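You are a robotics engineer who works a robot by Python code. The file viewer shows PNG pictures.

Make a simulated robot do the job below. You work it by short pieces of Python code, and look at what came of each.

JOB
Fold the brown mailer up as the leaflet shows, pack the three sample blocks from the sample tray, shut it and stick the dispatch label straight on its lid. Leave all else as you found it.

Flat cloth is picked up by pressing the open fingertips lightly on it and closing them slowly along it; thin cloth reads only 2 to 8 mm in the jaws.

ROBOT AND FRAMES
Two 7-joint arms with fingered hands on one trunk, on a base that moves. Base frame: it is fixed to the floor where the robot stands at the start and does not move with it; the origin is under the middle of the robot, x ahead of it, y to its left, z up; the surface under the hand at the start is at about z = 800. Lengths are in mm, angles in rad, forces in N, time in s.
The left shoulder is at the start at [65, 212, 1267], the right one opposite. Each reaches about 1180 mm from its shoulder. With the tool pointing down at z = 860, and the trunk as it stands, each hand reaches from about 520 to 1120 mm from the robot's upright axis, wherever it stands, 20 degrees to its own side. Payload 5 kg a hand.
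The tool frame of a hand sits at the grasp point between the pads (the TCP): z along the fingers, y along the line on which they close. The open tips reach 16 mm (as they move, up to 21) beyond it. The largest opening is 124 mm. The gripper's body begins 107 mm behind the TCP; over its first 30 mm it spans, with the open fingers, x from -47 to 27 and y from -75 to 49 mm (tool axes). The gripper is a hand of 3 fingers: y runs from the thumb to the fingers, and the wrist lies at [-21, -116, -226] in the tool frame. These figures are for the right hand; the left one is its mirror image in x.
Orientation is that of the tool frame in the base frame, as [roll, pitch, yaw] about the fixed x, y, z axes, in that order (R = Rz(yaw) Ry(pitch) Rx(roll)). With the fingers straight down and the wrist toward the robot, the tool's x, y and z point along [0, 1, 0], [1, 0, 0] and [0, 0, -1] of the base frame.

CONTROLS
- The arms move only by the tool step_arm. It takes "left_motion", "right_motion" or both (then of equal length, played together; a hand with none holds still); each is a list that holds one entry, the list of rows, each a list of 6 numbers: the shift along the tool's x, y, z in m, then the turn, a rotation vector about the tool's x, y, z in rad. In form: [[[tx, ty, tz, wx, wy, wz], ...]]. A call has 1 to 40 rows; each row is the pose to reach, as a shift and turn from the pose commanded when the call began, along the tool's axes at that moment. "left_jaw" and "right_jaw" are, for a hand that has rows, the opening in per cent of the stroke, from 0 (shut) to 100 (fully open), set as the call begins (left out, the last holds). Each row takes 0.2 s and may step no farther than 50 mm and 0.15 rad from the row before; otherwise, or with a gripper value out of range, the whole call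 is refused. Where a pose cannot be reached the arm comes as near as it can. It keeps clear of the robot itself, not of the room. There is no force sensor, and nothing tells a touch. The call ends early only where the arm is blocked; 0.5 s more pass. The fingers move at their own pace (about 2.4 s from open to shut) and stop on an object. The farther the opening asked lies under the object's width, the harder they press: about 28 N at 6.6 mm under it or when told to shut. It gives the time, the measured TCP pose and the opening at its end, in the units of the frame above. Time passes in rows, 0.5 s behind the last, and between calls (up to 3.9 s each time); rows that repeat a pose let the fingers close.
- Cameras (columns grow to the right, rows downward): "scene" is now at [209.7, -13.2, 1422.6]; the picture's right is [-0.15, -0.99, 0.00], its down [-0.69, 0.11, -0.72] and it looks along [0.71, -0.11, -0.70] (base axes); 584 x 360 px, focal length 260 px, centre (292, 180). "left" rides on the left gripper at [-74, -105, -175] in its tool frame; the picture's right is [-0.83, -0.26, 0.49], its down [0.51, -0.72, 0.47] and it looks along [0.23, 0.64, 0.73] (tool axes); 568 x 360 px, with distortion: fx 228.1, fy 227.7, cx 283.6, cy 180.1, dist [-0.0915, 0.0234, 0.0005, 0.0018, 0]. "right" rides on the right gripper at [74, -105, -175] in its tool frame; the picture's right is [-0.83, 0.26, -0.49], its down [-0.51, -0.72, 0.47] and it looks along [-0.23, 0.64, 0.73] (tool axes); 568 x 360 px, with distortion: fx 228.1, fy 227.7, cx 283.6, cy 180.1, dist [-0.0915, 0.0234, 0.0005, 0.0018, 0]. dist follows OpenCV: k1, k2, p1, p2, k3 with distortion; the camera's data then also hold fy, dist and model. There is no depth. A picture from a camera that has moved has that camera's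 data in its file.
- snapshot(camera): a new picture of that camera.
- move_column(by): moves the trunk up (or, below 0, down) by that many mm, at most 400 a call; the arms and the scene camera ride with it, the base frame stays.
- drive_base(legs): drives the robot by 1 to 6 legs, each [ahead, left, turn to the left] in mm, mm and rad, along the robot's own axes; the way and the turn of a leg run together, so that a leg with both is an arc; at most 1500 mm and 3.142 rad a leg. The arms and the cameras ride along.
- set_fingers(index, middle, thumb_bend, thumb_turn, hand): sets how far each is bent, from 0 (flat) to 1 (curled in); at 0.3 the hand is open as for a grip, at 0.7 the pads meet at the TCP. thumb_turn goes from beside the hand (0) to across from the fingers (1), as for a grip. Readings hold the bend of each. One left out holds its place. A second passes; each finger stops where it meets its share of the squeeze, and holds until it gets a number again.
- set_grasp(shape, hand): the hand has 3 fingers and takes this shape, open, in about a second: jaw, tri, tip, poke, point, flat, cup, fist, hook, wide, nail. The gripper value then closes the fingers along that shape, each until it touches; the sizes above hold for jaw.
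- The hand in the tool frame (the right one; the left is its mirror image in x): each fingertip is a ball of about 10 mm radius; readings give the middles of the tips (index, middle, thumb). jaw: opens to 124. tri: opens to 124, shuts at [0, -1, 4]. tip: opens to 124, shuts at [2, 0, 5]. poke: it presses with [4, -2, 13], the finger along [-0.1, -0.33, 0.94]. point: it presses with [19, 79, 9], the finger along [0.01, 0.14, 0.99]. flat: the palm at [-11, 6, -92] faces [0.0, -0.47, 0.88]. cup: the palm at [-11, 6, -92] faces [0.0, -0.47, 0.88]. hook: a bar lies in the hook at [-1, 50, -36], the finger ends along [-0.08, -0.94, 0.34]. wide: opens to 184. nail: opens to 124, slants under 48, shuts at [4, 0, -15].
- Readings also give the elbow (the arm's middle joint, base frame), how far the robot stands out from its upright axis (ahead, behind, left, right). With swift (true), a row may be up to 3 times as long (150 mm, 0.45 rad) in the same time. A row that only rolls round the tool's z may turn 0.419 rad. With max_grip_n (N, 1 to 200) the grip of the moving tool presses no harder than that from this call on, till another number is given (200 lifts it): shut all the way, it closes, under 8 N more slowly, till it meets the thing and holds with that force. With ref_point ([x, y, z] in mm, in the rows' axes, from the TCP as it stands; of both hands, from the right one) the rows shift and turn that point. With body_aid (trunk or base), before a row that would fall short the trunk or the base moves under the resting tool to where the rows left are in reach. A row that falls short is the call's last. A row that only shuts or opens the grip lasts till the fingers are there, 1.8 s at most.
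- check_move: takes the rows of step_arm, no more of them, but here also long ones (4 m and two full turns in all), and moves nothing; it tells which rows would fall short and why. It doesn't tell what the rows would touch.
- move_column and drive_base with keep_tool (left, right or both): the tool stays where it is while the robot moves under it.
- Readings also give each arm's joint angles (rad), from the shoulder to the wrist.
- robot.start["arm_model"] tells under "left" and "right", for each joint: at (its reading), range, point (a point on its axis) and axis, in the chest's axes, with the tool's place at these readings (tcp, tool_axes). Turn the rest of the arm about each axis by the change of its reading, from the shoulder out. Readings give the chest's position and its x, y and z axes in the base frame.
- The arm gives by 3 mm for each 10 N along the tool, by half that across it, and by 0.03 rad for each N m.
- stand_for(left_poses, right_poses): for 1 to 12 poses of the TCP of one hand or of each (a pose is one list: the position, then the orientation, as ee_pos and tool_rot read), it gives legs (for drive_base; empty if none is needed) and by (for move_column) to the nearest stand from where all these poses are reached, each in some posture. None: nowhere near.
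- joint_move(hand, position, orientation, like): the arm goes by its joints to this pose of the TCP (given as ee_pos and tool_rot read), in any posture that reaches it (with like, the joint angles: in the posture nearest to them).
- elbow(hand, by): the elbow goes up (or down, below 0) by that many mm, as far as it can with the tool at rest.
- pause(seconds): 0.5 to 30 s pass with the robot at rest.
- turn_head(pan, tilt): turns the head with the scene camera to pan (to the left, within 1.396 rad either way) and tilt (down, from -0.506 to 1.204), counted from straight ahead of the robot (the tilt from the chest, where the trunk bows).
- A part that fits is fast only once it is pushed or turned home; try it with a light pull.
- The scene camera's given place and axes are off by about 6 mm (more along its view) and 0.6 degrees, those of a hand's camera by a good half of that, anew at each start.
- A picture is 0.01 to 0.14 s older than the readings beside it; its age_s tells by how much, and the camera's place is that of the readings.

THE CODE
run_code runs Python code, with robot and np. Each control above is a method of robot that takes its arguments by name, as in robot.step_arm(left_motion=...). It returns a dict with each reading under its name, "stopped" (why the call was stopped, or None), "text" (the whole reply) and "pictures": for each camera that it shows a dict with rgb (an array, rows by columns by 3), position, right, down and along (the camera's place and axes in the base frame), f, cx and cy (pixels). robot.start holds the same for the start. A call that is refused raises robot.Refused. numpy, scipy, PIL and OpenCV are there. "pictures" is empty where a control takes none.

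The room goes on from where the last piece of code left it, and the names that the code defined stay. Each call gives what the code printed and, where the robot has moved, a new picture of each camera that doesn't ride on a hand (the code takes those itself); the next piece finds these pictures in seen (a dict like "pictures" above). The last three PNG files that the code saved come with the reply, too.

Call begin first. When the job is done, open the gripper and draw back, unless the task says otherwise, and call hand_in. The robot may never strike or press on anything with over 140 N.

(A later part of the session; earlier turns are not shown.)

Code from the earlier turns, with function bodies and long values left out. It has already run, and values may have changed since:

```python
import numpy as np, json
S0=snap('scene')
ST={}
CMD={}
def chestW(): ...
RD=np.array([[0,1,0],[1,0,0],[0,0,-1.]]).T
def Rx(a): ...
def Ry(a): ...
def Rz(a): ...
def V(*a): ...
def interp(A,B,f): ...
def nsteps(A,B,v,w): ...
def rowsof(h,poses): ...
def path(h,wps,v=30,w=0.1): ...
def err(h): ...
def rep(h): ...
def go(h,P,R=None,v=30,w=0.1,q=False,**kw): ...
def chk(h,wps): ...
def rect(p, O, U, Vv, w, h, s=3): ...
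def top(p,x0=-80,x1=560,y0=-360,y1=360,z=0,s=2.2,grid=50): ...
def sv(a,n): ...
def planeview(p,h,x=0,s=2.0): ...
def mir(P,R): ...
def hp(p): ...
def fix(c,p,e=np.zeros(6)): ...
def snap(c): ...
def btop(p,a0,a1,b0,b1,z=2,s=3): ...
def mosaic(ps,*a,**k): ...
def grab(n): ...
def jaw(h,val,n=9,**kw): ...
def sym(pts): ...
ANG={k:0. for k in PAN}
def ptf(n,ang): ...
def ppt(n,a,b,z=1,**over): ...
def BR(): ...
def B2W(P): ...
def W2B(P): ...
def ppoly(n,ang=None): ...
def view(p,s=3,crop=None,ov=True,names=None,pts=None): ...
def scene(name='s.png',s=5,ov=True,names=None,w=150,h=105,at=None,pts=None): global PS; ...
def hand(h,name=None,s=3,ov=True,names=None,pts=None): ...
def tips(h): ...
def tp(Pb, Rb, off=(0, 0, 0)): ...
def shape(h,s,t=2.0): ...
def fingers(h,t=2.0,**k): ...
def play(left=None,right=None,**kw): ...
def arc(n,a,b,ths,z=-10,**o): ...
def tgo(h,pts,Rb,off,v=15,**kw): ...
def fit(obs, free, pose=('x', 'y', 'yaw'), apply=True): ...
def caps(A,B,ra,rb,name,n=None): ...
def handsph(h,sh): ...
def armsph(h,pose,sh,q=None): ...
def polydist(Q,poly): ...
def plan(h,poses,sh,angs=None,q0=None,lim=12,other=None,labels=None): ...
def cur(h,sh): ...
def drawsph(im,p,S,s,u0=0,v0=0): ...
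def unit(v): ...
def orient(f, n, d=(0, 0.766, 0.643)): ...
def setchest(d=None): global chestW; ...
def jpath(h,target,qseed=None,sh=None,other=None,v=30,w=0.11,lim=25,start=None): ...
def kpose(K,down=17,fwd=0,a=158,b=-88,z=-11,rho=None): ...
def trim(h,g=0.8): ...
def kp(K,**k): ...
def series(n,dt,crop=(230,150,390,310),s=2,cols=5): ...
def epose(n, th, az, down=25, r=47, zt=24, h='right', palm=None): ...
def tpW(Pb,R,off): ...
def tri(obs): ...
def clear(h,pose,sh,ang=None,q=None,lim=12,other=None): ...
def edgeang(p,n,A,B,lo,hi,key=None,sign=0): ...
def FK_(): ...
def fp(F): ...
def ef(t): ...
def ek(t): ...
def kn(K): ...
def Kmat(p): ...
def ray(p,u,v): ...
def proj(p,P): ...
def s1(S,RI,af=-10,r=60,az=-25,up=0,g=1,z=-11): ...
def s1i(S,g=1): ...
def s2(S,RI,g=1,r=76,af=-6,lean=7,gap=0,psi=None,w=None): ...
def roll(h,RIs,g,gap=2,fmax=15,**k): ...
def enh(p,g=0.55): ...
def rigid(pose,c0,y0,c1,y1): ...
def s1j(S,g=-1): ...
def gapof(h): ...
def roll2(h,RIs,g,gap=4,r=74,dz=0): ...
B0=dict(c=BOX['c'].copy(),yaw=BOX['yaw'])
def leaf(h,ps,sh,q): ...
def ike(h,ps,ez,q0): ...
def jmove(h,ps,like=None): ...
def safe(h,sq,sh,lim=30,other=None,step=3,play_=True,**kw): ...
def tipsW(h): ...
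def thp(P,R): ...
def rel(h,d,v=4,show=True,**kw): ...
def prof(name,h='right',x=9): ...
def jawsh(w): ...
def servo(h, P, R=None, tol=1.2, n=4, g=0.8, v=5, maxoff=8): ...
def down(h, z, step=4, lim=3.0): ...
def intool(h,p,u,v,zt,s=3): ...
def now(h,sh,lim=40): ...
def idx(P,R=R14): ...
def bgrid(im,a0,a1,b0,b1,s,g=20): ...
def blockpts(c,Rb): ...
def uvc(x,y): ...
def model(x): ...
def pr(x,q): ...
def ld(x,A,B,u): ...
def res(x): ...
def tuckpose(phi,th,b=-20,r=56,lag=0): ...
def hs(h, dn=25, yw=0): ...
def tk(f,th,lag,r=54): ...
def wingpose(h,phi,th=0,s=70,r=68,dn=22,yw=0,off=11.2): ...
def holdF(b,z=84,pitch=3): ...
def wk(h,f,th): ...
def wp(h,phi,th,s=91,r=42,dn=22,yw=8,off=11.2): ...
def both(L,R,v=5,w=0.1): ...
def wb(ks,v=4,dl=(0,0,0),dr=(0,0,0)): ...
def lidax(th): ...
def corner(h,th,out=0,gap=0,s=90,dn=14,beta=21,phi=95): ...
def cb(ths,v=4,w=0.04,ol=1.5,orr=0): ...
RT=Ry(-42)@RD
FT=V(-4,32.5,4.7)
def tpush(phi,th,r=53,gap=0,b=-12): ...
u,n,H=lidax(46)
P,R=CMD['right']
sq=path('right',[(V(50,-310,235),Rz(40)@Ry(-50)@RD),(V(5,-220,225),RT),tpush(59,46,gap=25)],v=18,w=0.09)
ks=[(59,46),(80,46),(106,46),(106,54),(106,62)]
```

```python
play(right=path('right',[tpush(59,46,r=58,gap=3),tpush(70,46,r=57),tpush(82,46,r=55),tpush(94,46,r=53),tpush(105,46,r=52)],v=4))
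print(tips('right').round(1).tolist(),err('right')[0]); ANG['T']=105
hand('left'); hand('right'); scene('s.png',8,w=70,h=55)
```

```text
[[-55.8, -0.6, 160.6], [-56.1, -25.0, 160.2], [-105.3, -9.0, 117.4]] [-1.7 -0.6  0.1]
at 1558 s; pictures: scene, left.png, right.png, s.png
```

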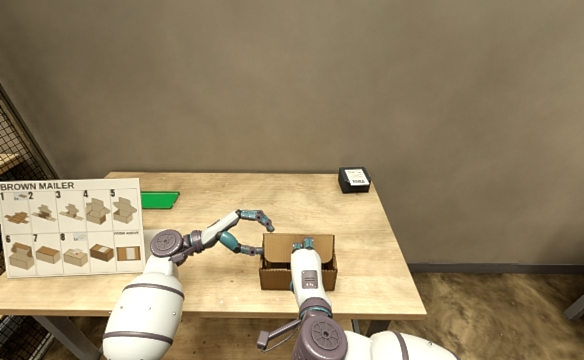

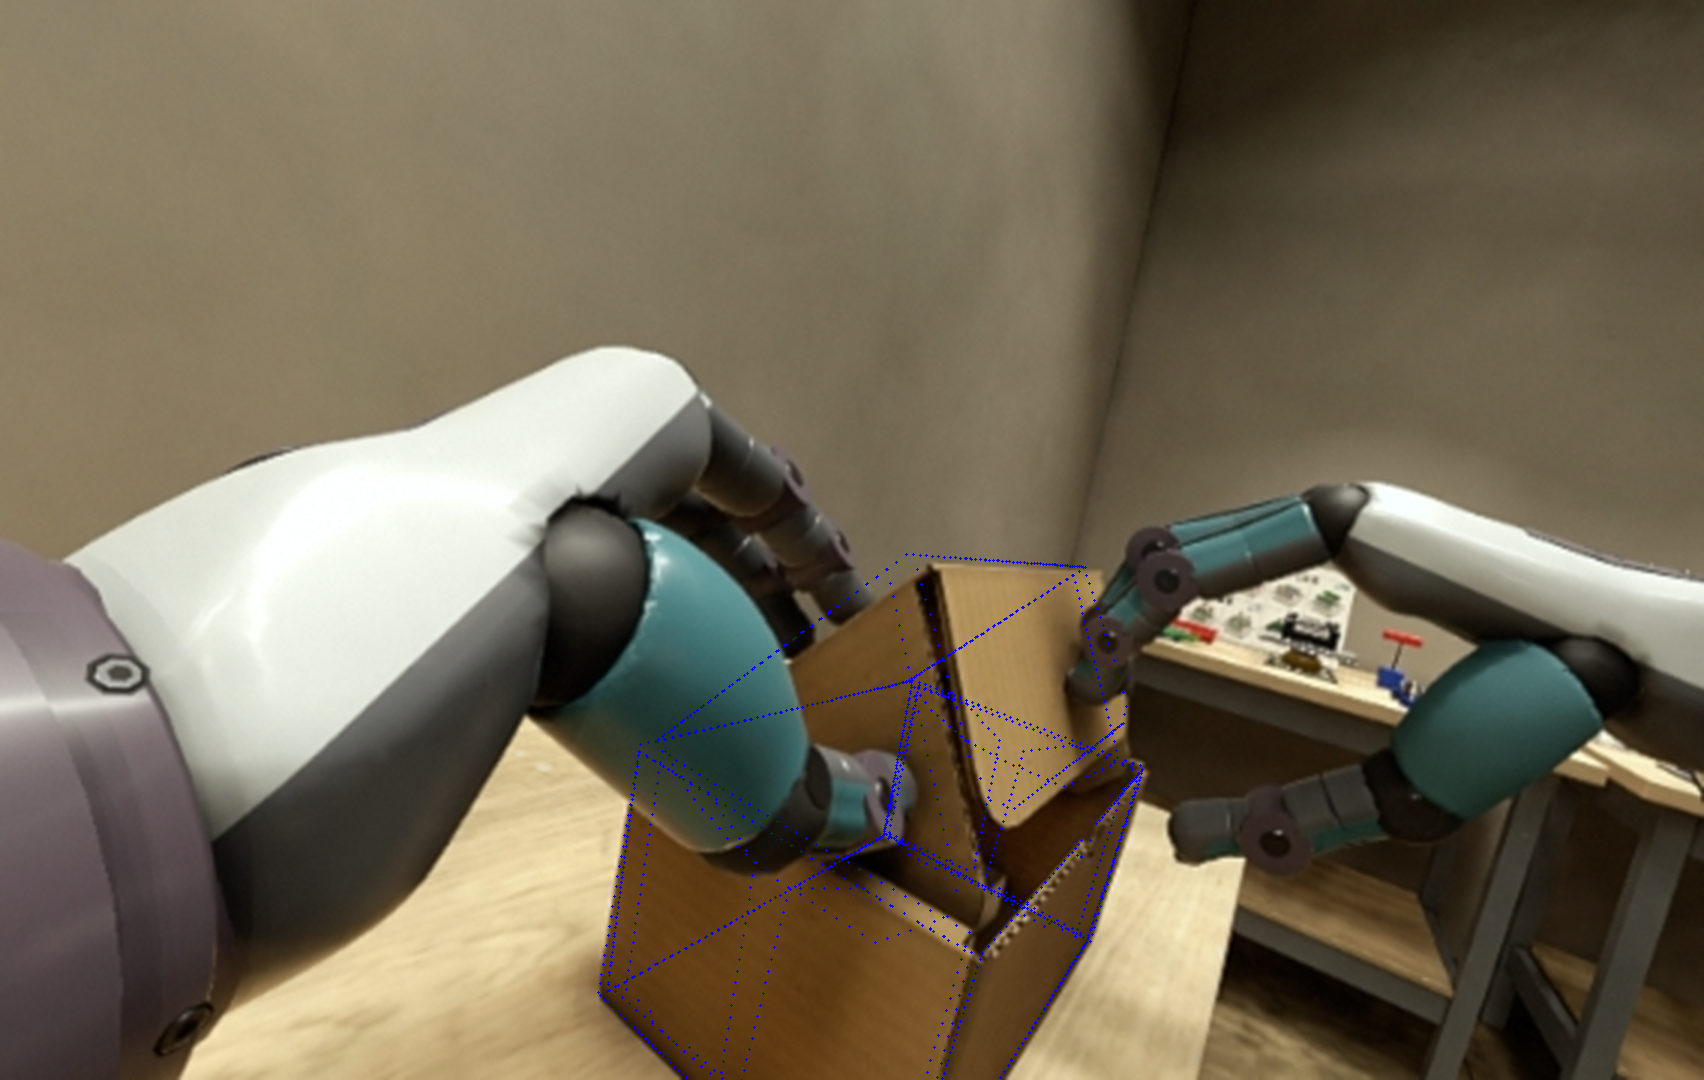

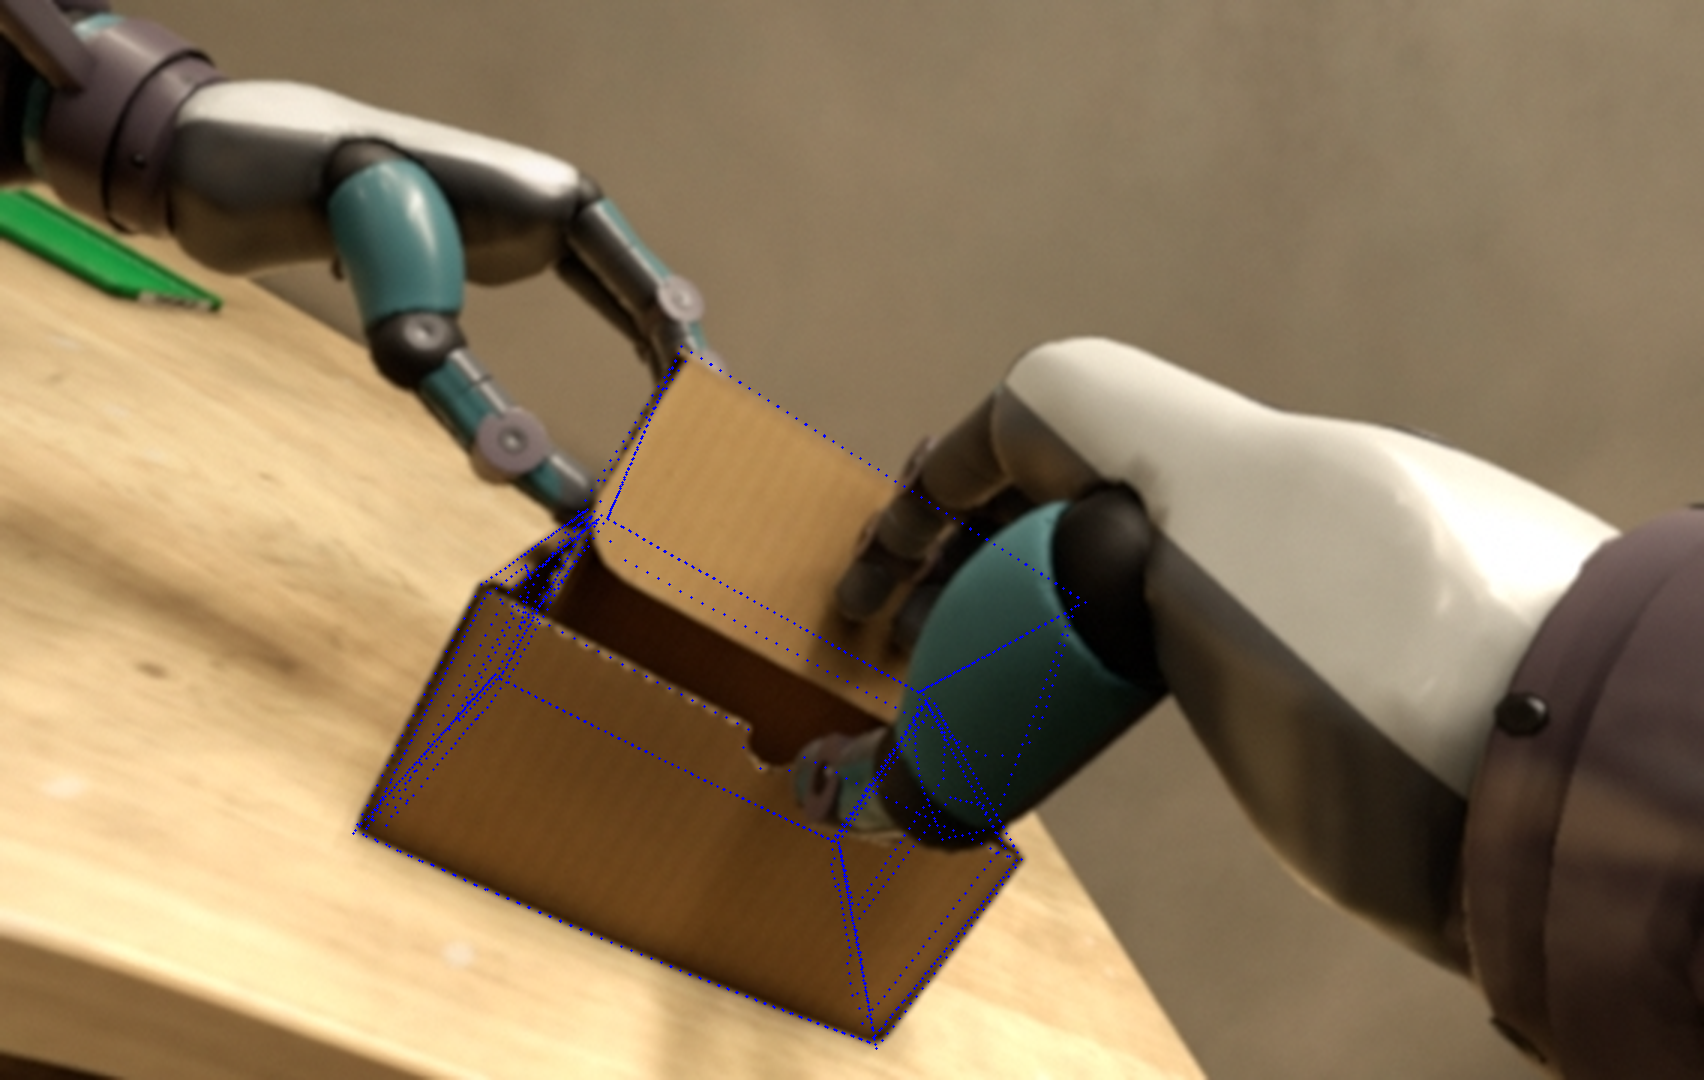

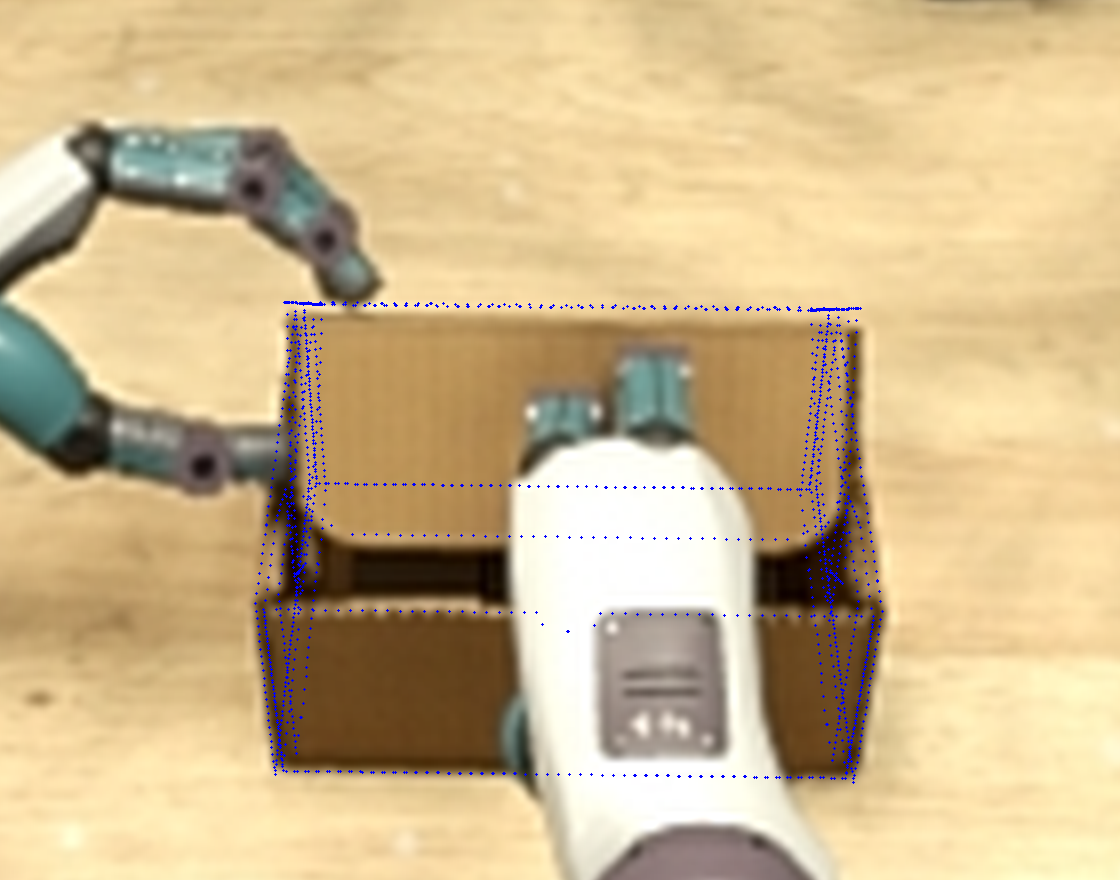

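```python
FL=np.array(ST['left_fingertips']); I0=W2B(CMD['left'][0]+CMD['left'][1]@FL[0]); u,n,H=lidax(48); print((I0-H)@u,(I0-H)@n,I0[1])
def lp(th,beta=42,dn=14,s=None,b=None,nn=11.2):
    u,n,H=lidax(th); i=V(0,-1,0); z0=i*np.cos(np.radians(dn))-u*np.sin(np.radians(dn)); bt=np.radians(beta)
    y=n*np.cos(bt)+z0*np.sin(bt); z=z0*np.cos(bt)-n*np.sin(bt); R=np.array([np.cross(y,z),y,z]).T
    return tp(H+u*(s or S0)+n*nn+V(0,b or B0,0),R,FL[0])
S0=(I0-H)@u; B0=I0[1]
LK=[(50,26),(53,32),(56,37),(59,41)]; RK=[(105,48),(105,51),(105,53.5),(105,56)]
plan('left',[lp(*k) for k in LK]+[lp(64,42),lp(80,40),lp(93,36)],jawsh(45),angs=[dict(L=t-2) for t in (50,53,56,59,64,80,93)],lim=14)
both([lp(*k) for k in LK],[tpush(*k,r=52) for k in RK],v=3,w=0.04); ANG['L']=57
hand('left'); hand('right')
```

```text
92.87834702397136 11.696006776516063 79.65915659216684
0 e0 [ 0.6  0.3 -0.   1.5  1.7 -1.3 -0.6] el [-349.  222.  108.] L/idx3:-2 L/mid3:-1 Wl/th3:2 Wl/mid3:5 Wl/idx3:9
1 e0 [ 0.6  0.3 -0.1  1.5  1.7 -1.3 -0.6] el [-334.  235.  118.] L/idx3:-2 L/mid3:-1 Wl/mid3:5 Wl/th3:8 Wl/idx3:9
2 e0 [ 0.6  0.3 -0.1  1.5  1.7 -1.4 -0.6] el [-323.  244.  127.] L/idx3:-2 L/mid3:-1 Wl/mid3:5 Wl/idx3:9 Wl/th3:12
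3 e0 [ 0.7  0.3 -0.1  1.5  1.7 -1.4 -0.7] el [-316.  251.  133.] L/idx3:-2 L/mid3:-1 Wl/mid3:5 Wl/idx3:9
4 e0 [ 0.7  0.3 -0.1  1.5  1.7 -1.4 -0.8] el [-323.  250.  129.] L/idx3:-2 L/mid3:-2 Wl/mid3:5 Wl/idx3:9 Rl/th3:10 Sl/th3:10
5 e0 [ 0.6  0.3 -0.1  1.5  1.7 -1.3 -1.1] el [-356.  232.  109.] L/idx3:-2 L/mid3:-1 Sl/th3:3 Wl/mid3:5 eFl/th3:6 Wl/idx3:9 Rl/th3:10 Il/th3:11
6 e0 [ 0.5  0.2  0.   1.5  1.8 -1.4 -1.4] el [-374.  206.   95.] L/idx3:-2 L/mid3:-1 Sl/th3:0 eFl/th3:3 Wl/mid3:5 Il/th3:8 Il/mid3:9 Rl/mid3:9 Wl/idx3:9 Wl/th3:11 Il/idx3:13 Rl/idx3:13
left tip [  2.3  77.2 165.6] err [ 0.2 -1.1 -0.5]
right tip [-61.7  -2.4 136.1] err [ 0.7 -2.2 -1. ]
at 1561 s; pictures: scene, left.png, right.png
```

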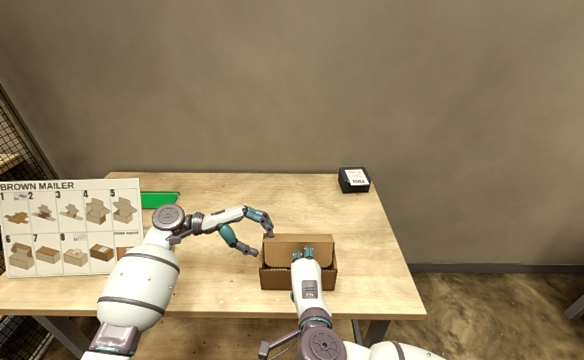

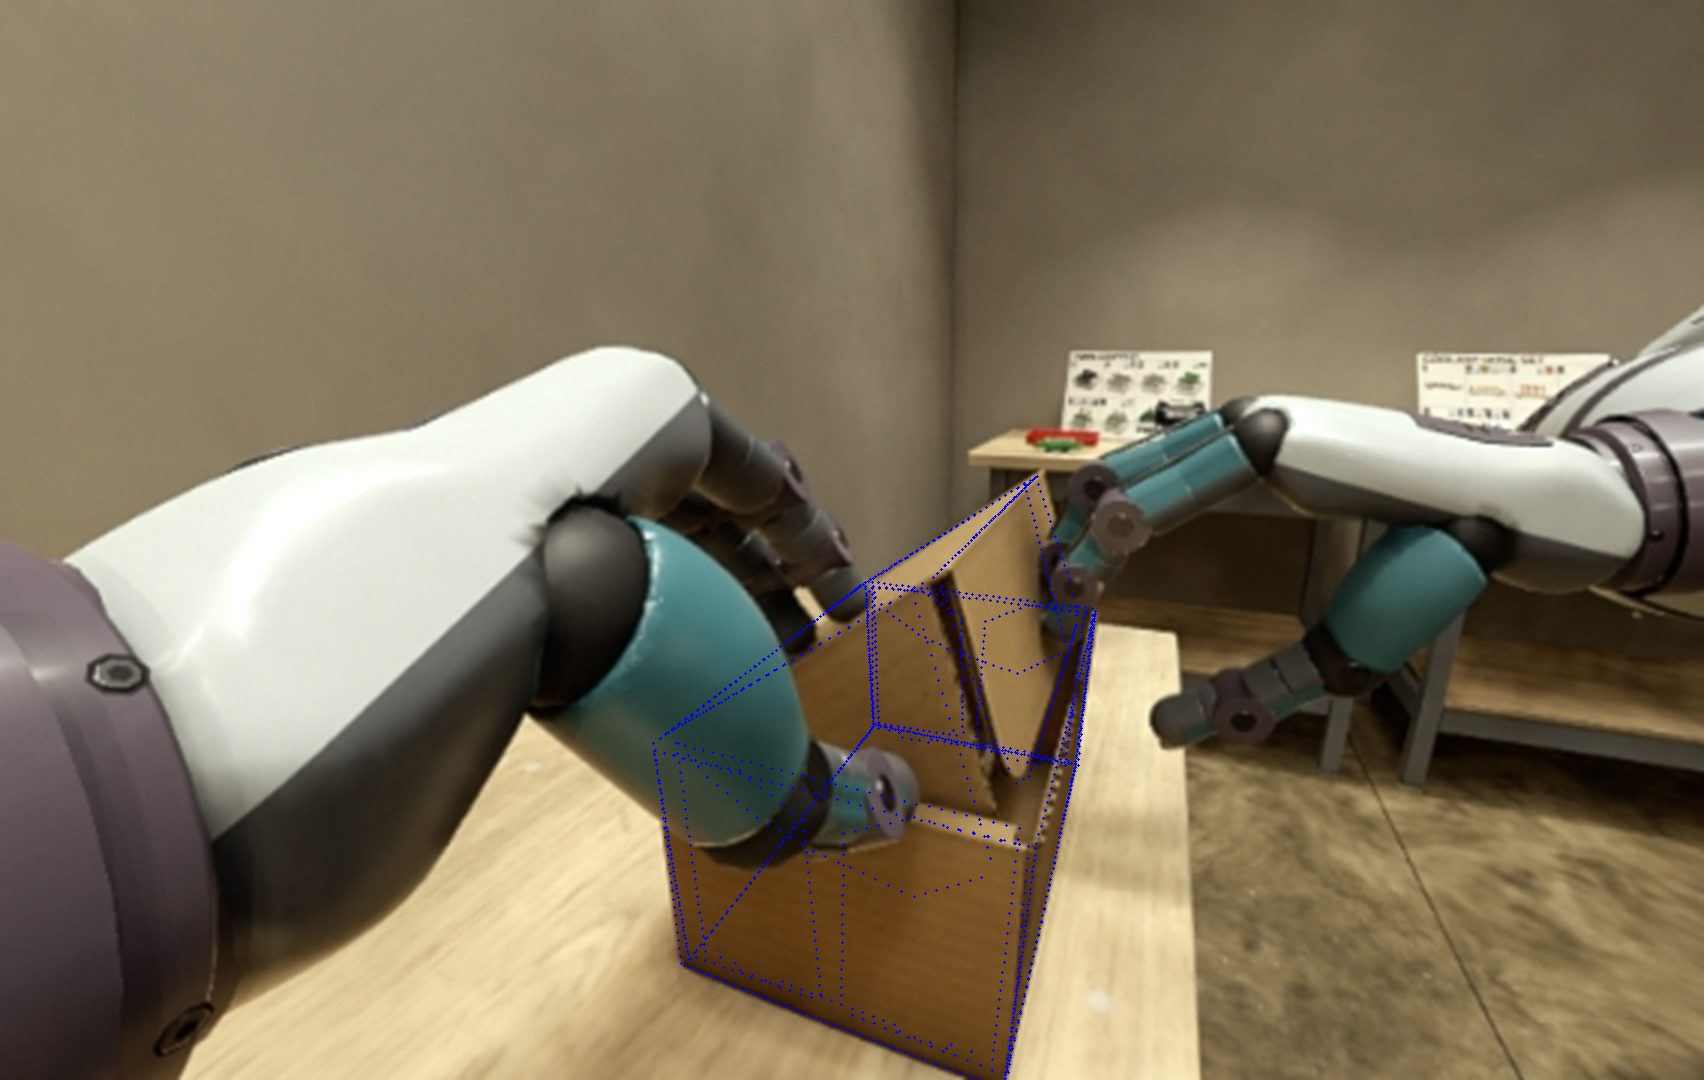

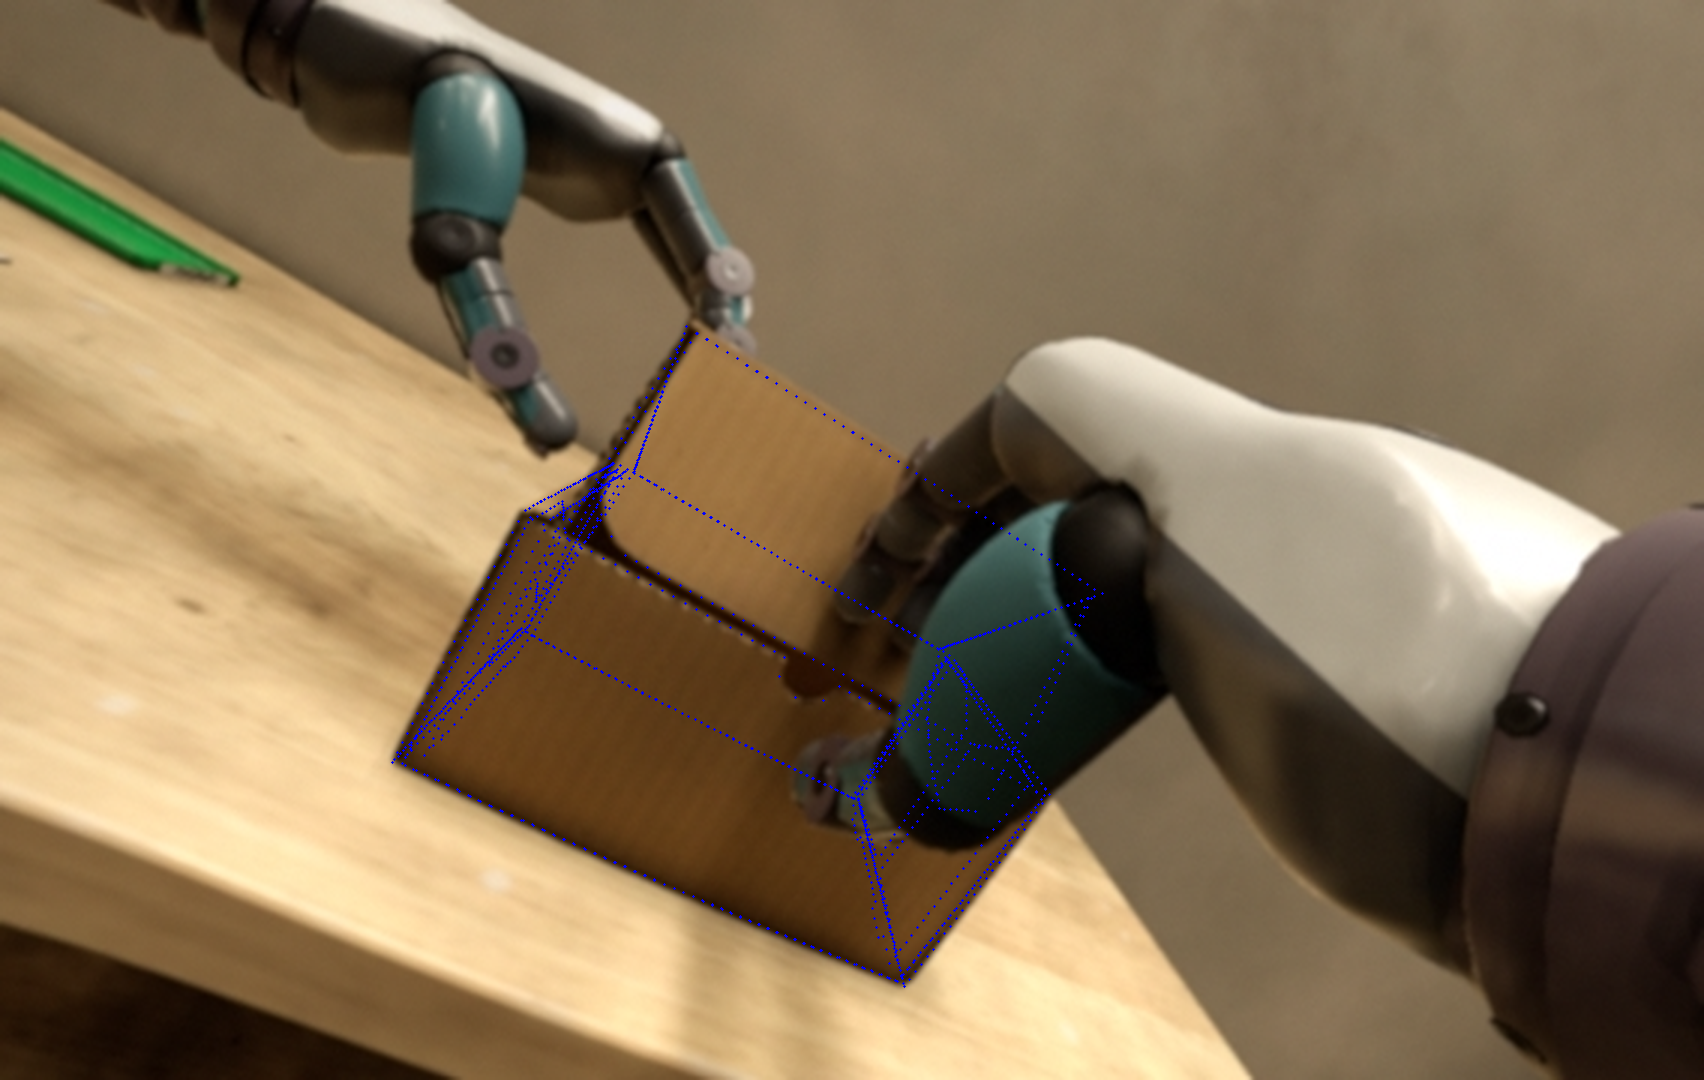

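```python
both([lp(62,44),lp(65,47),lp(68,50)],[tpush(104,58.5,r=51),tpush(103,61,r=50),tpush(102,63,r=48)],v=3,w=0.04); ANG['L']=65; ANG['T']=101
hand('right','r1.png')
rel('right',(-18,0,8),4); rel('right',(-25,0,10),10,show=False)
hand('left'); hand('right')
```

```text
left tip [ -7.3  77.4 154.1] err [ 0.3 -2.4  1. ]
right tip [-68.2   0.6 125.2] err [-2.   0.9 -2.1]
right [[41.4, -125.0, 133.5], [41.3, -149.0, 132.4], [-7.9, -133.8, 89.9]] err [ 0.9 -0.5 -1.2]
at 1565 s; pictures: scene, r1.png, left.png, right.png
```

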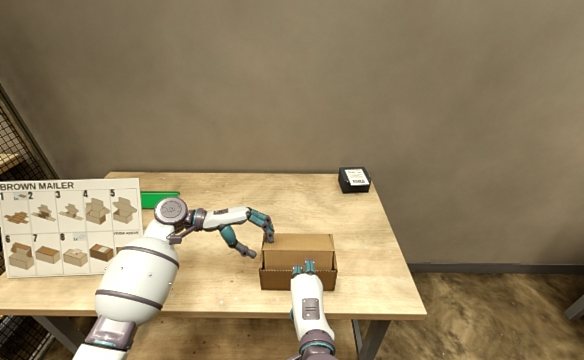

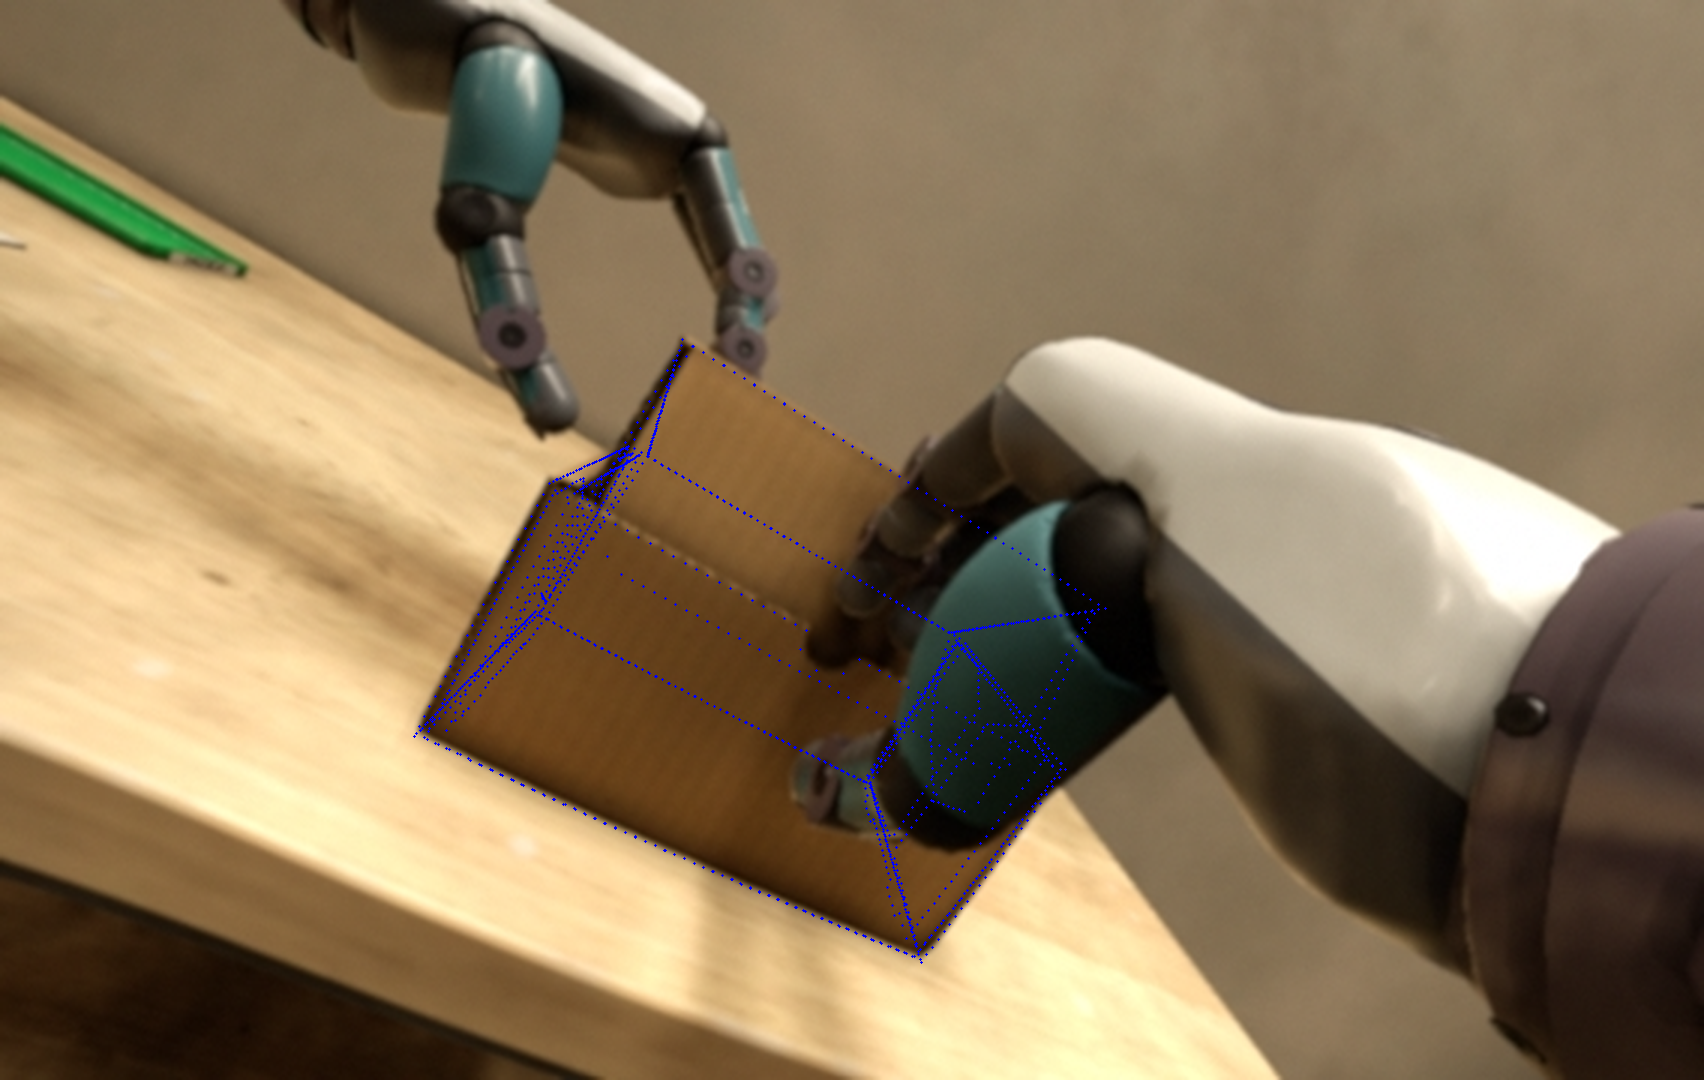

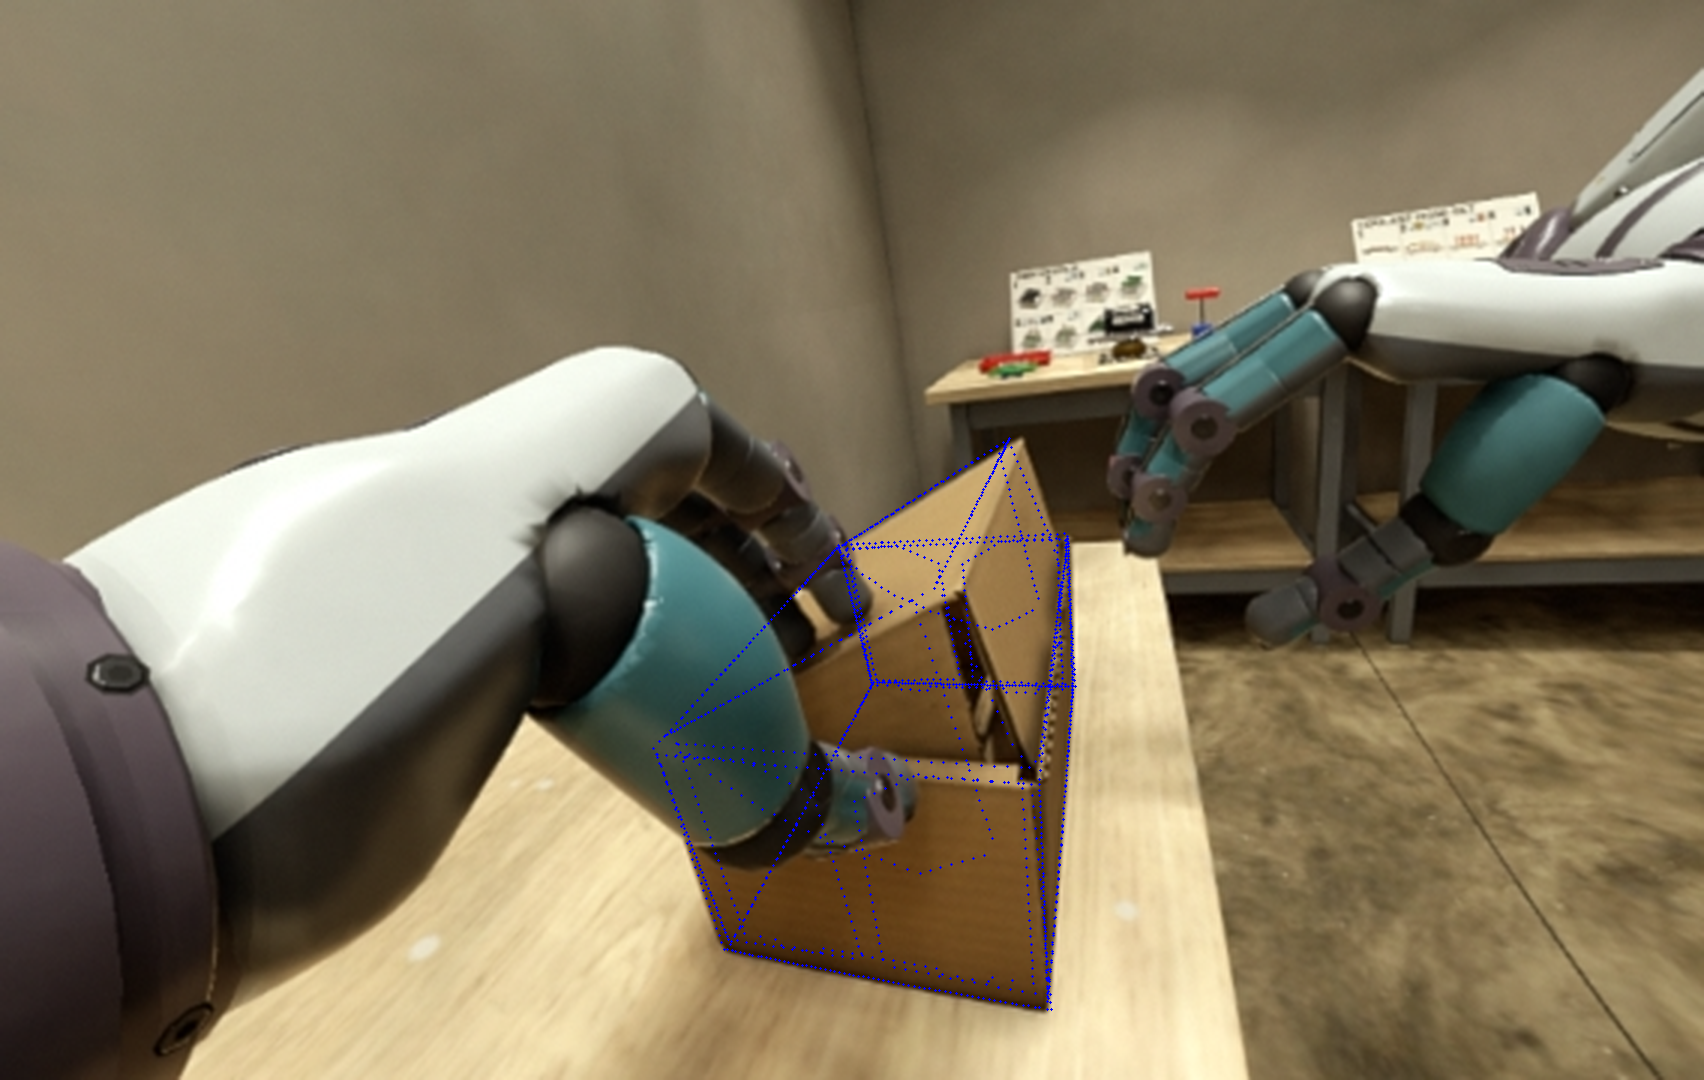

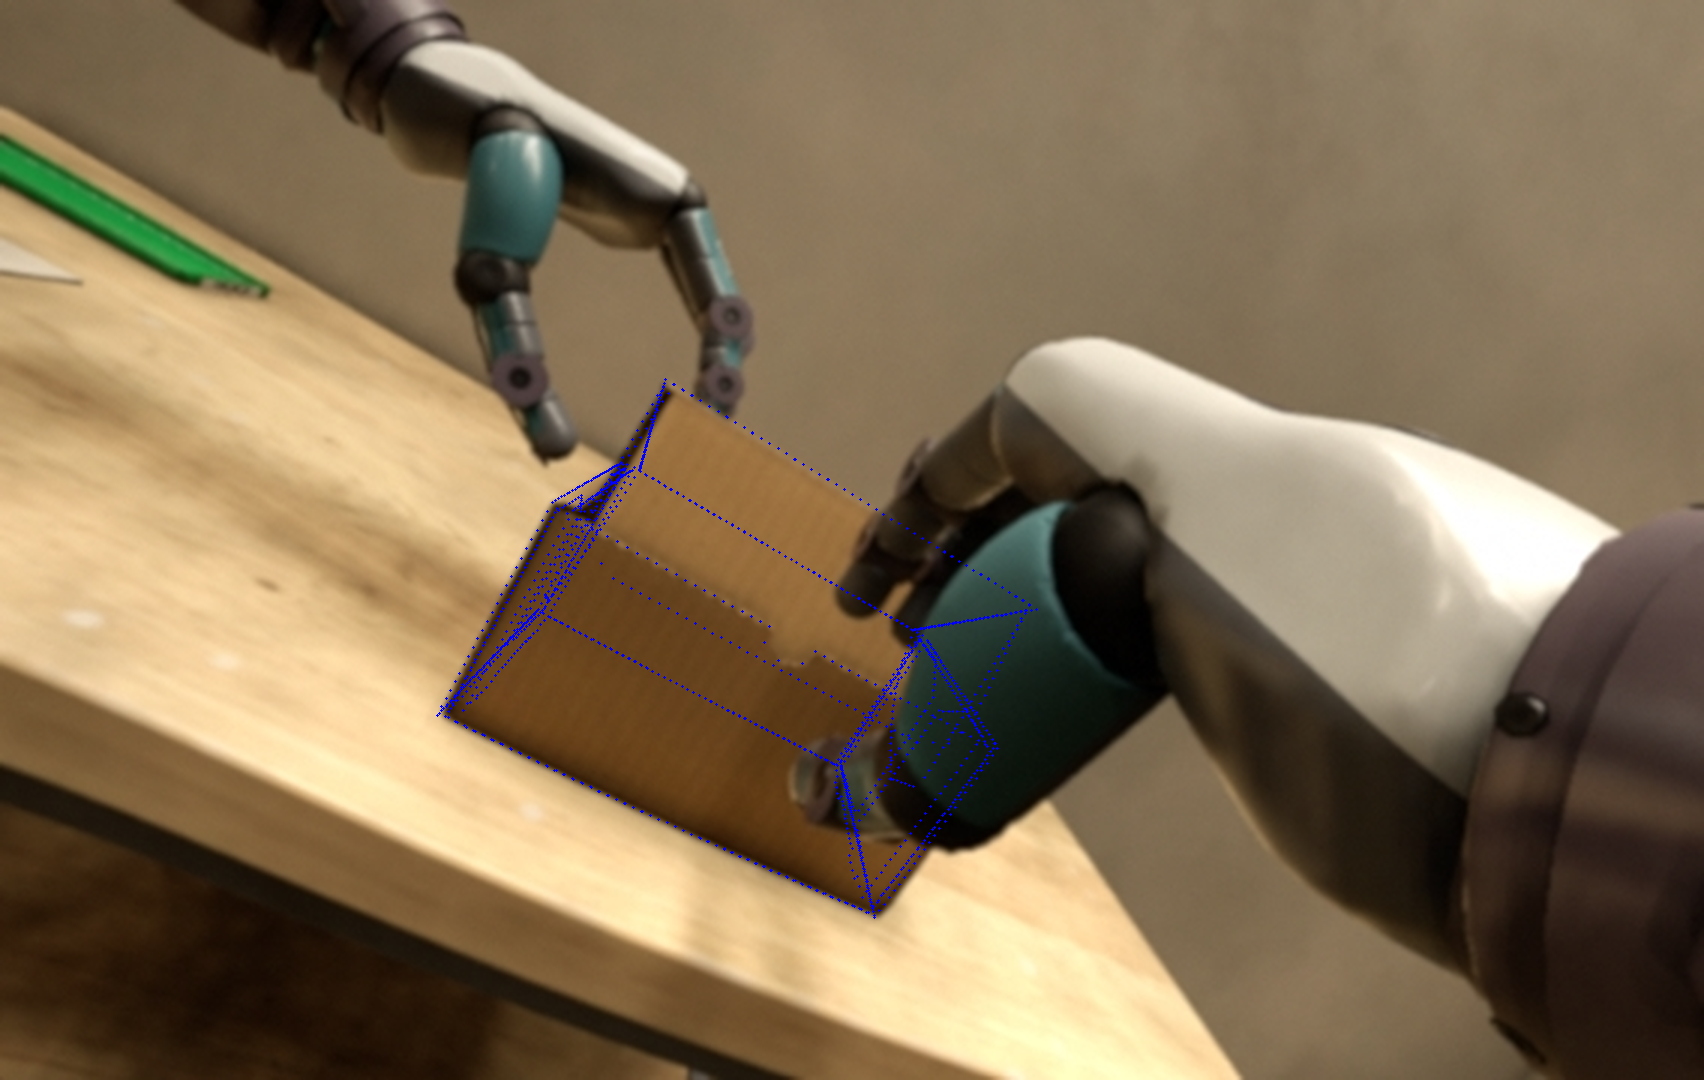

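```python
sq=path('left',[lp(t,50) for t in (72,77,82,87,91)],v=3,w=0.04)
print(robot.check_move(left_motion=rowsof('left',sq))['text'][:80])
play(left=sq); print(tips('left').round(1).tolist(),err('left')[0]); ANG['L']=89; ANG['T']=88
hand('left'); hand('right')
```

```text
every row is in reach
left fingertips at the last pose, as now bent (base frame)
[[-19.0, 80.0, 118.3], [2.9, 86.4, 118.3], [-25.5, 130.8, 76.4]] [ 0.1  0.6 -1. ]
at 1568 s; pictures: scene, left.png, right.png
```

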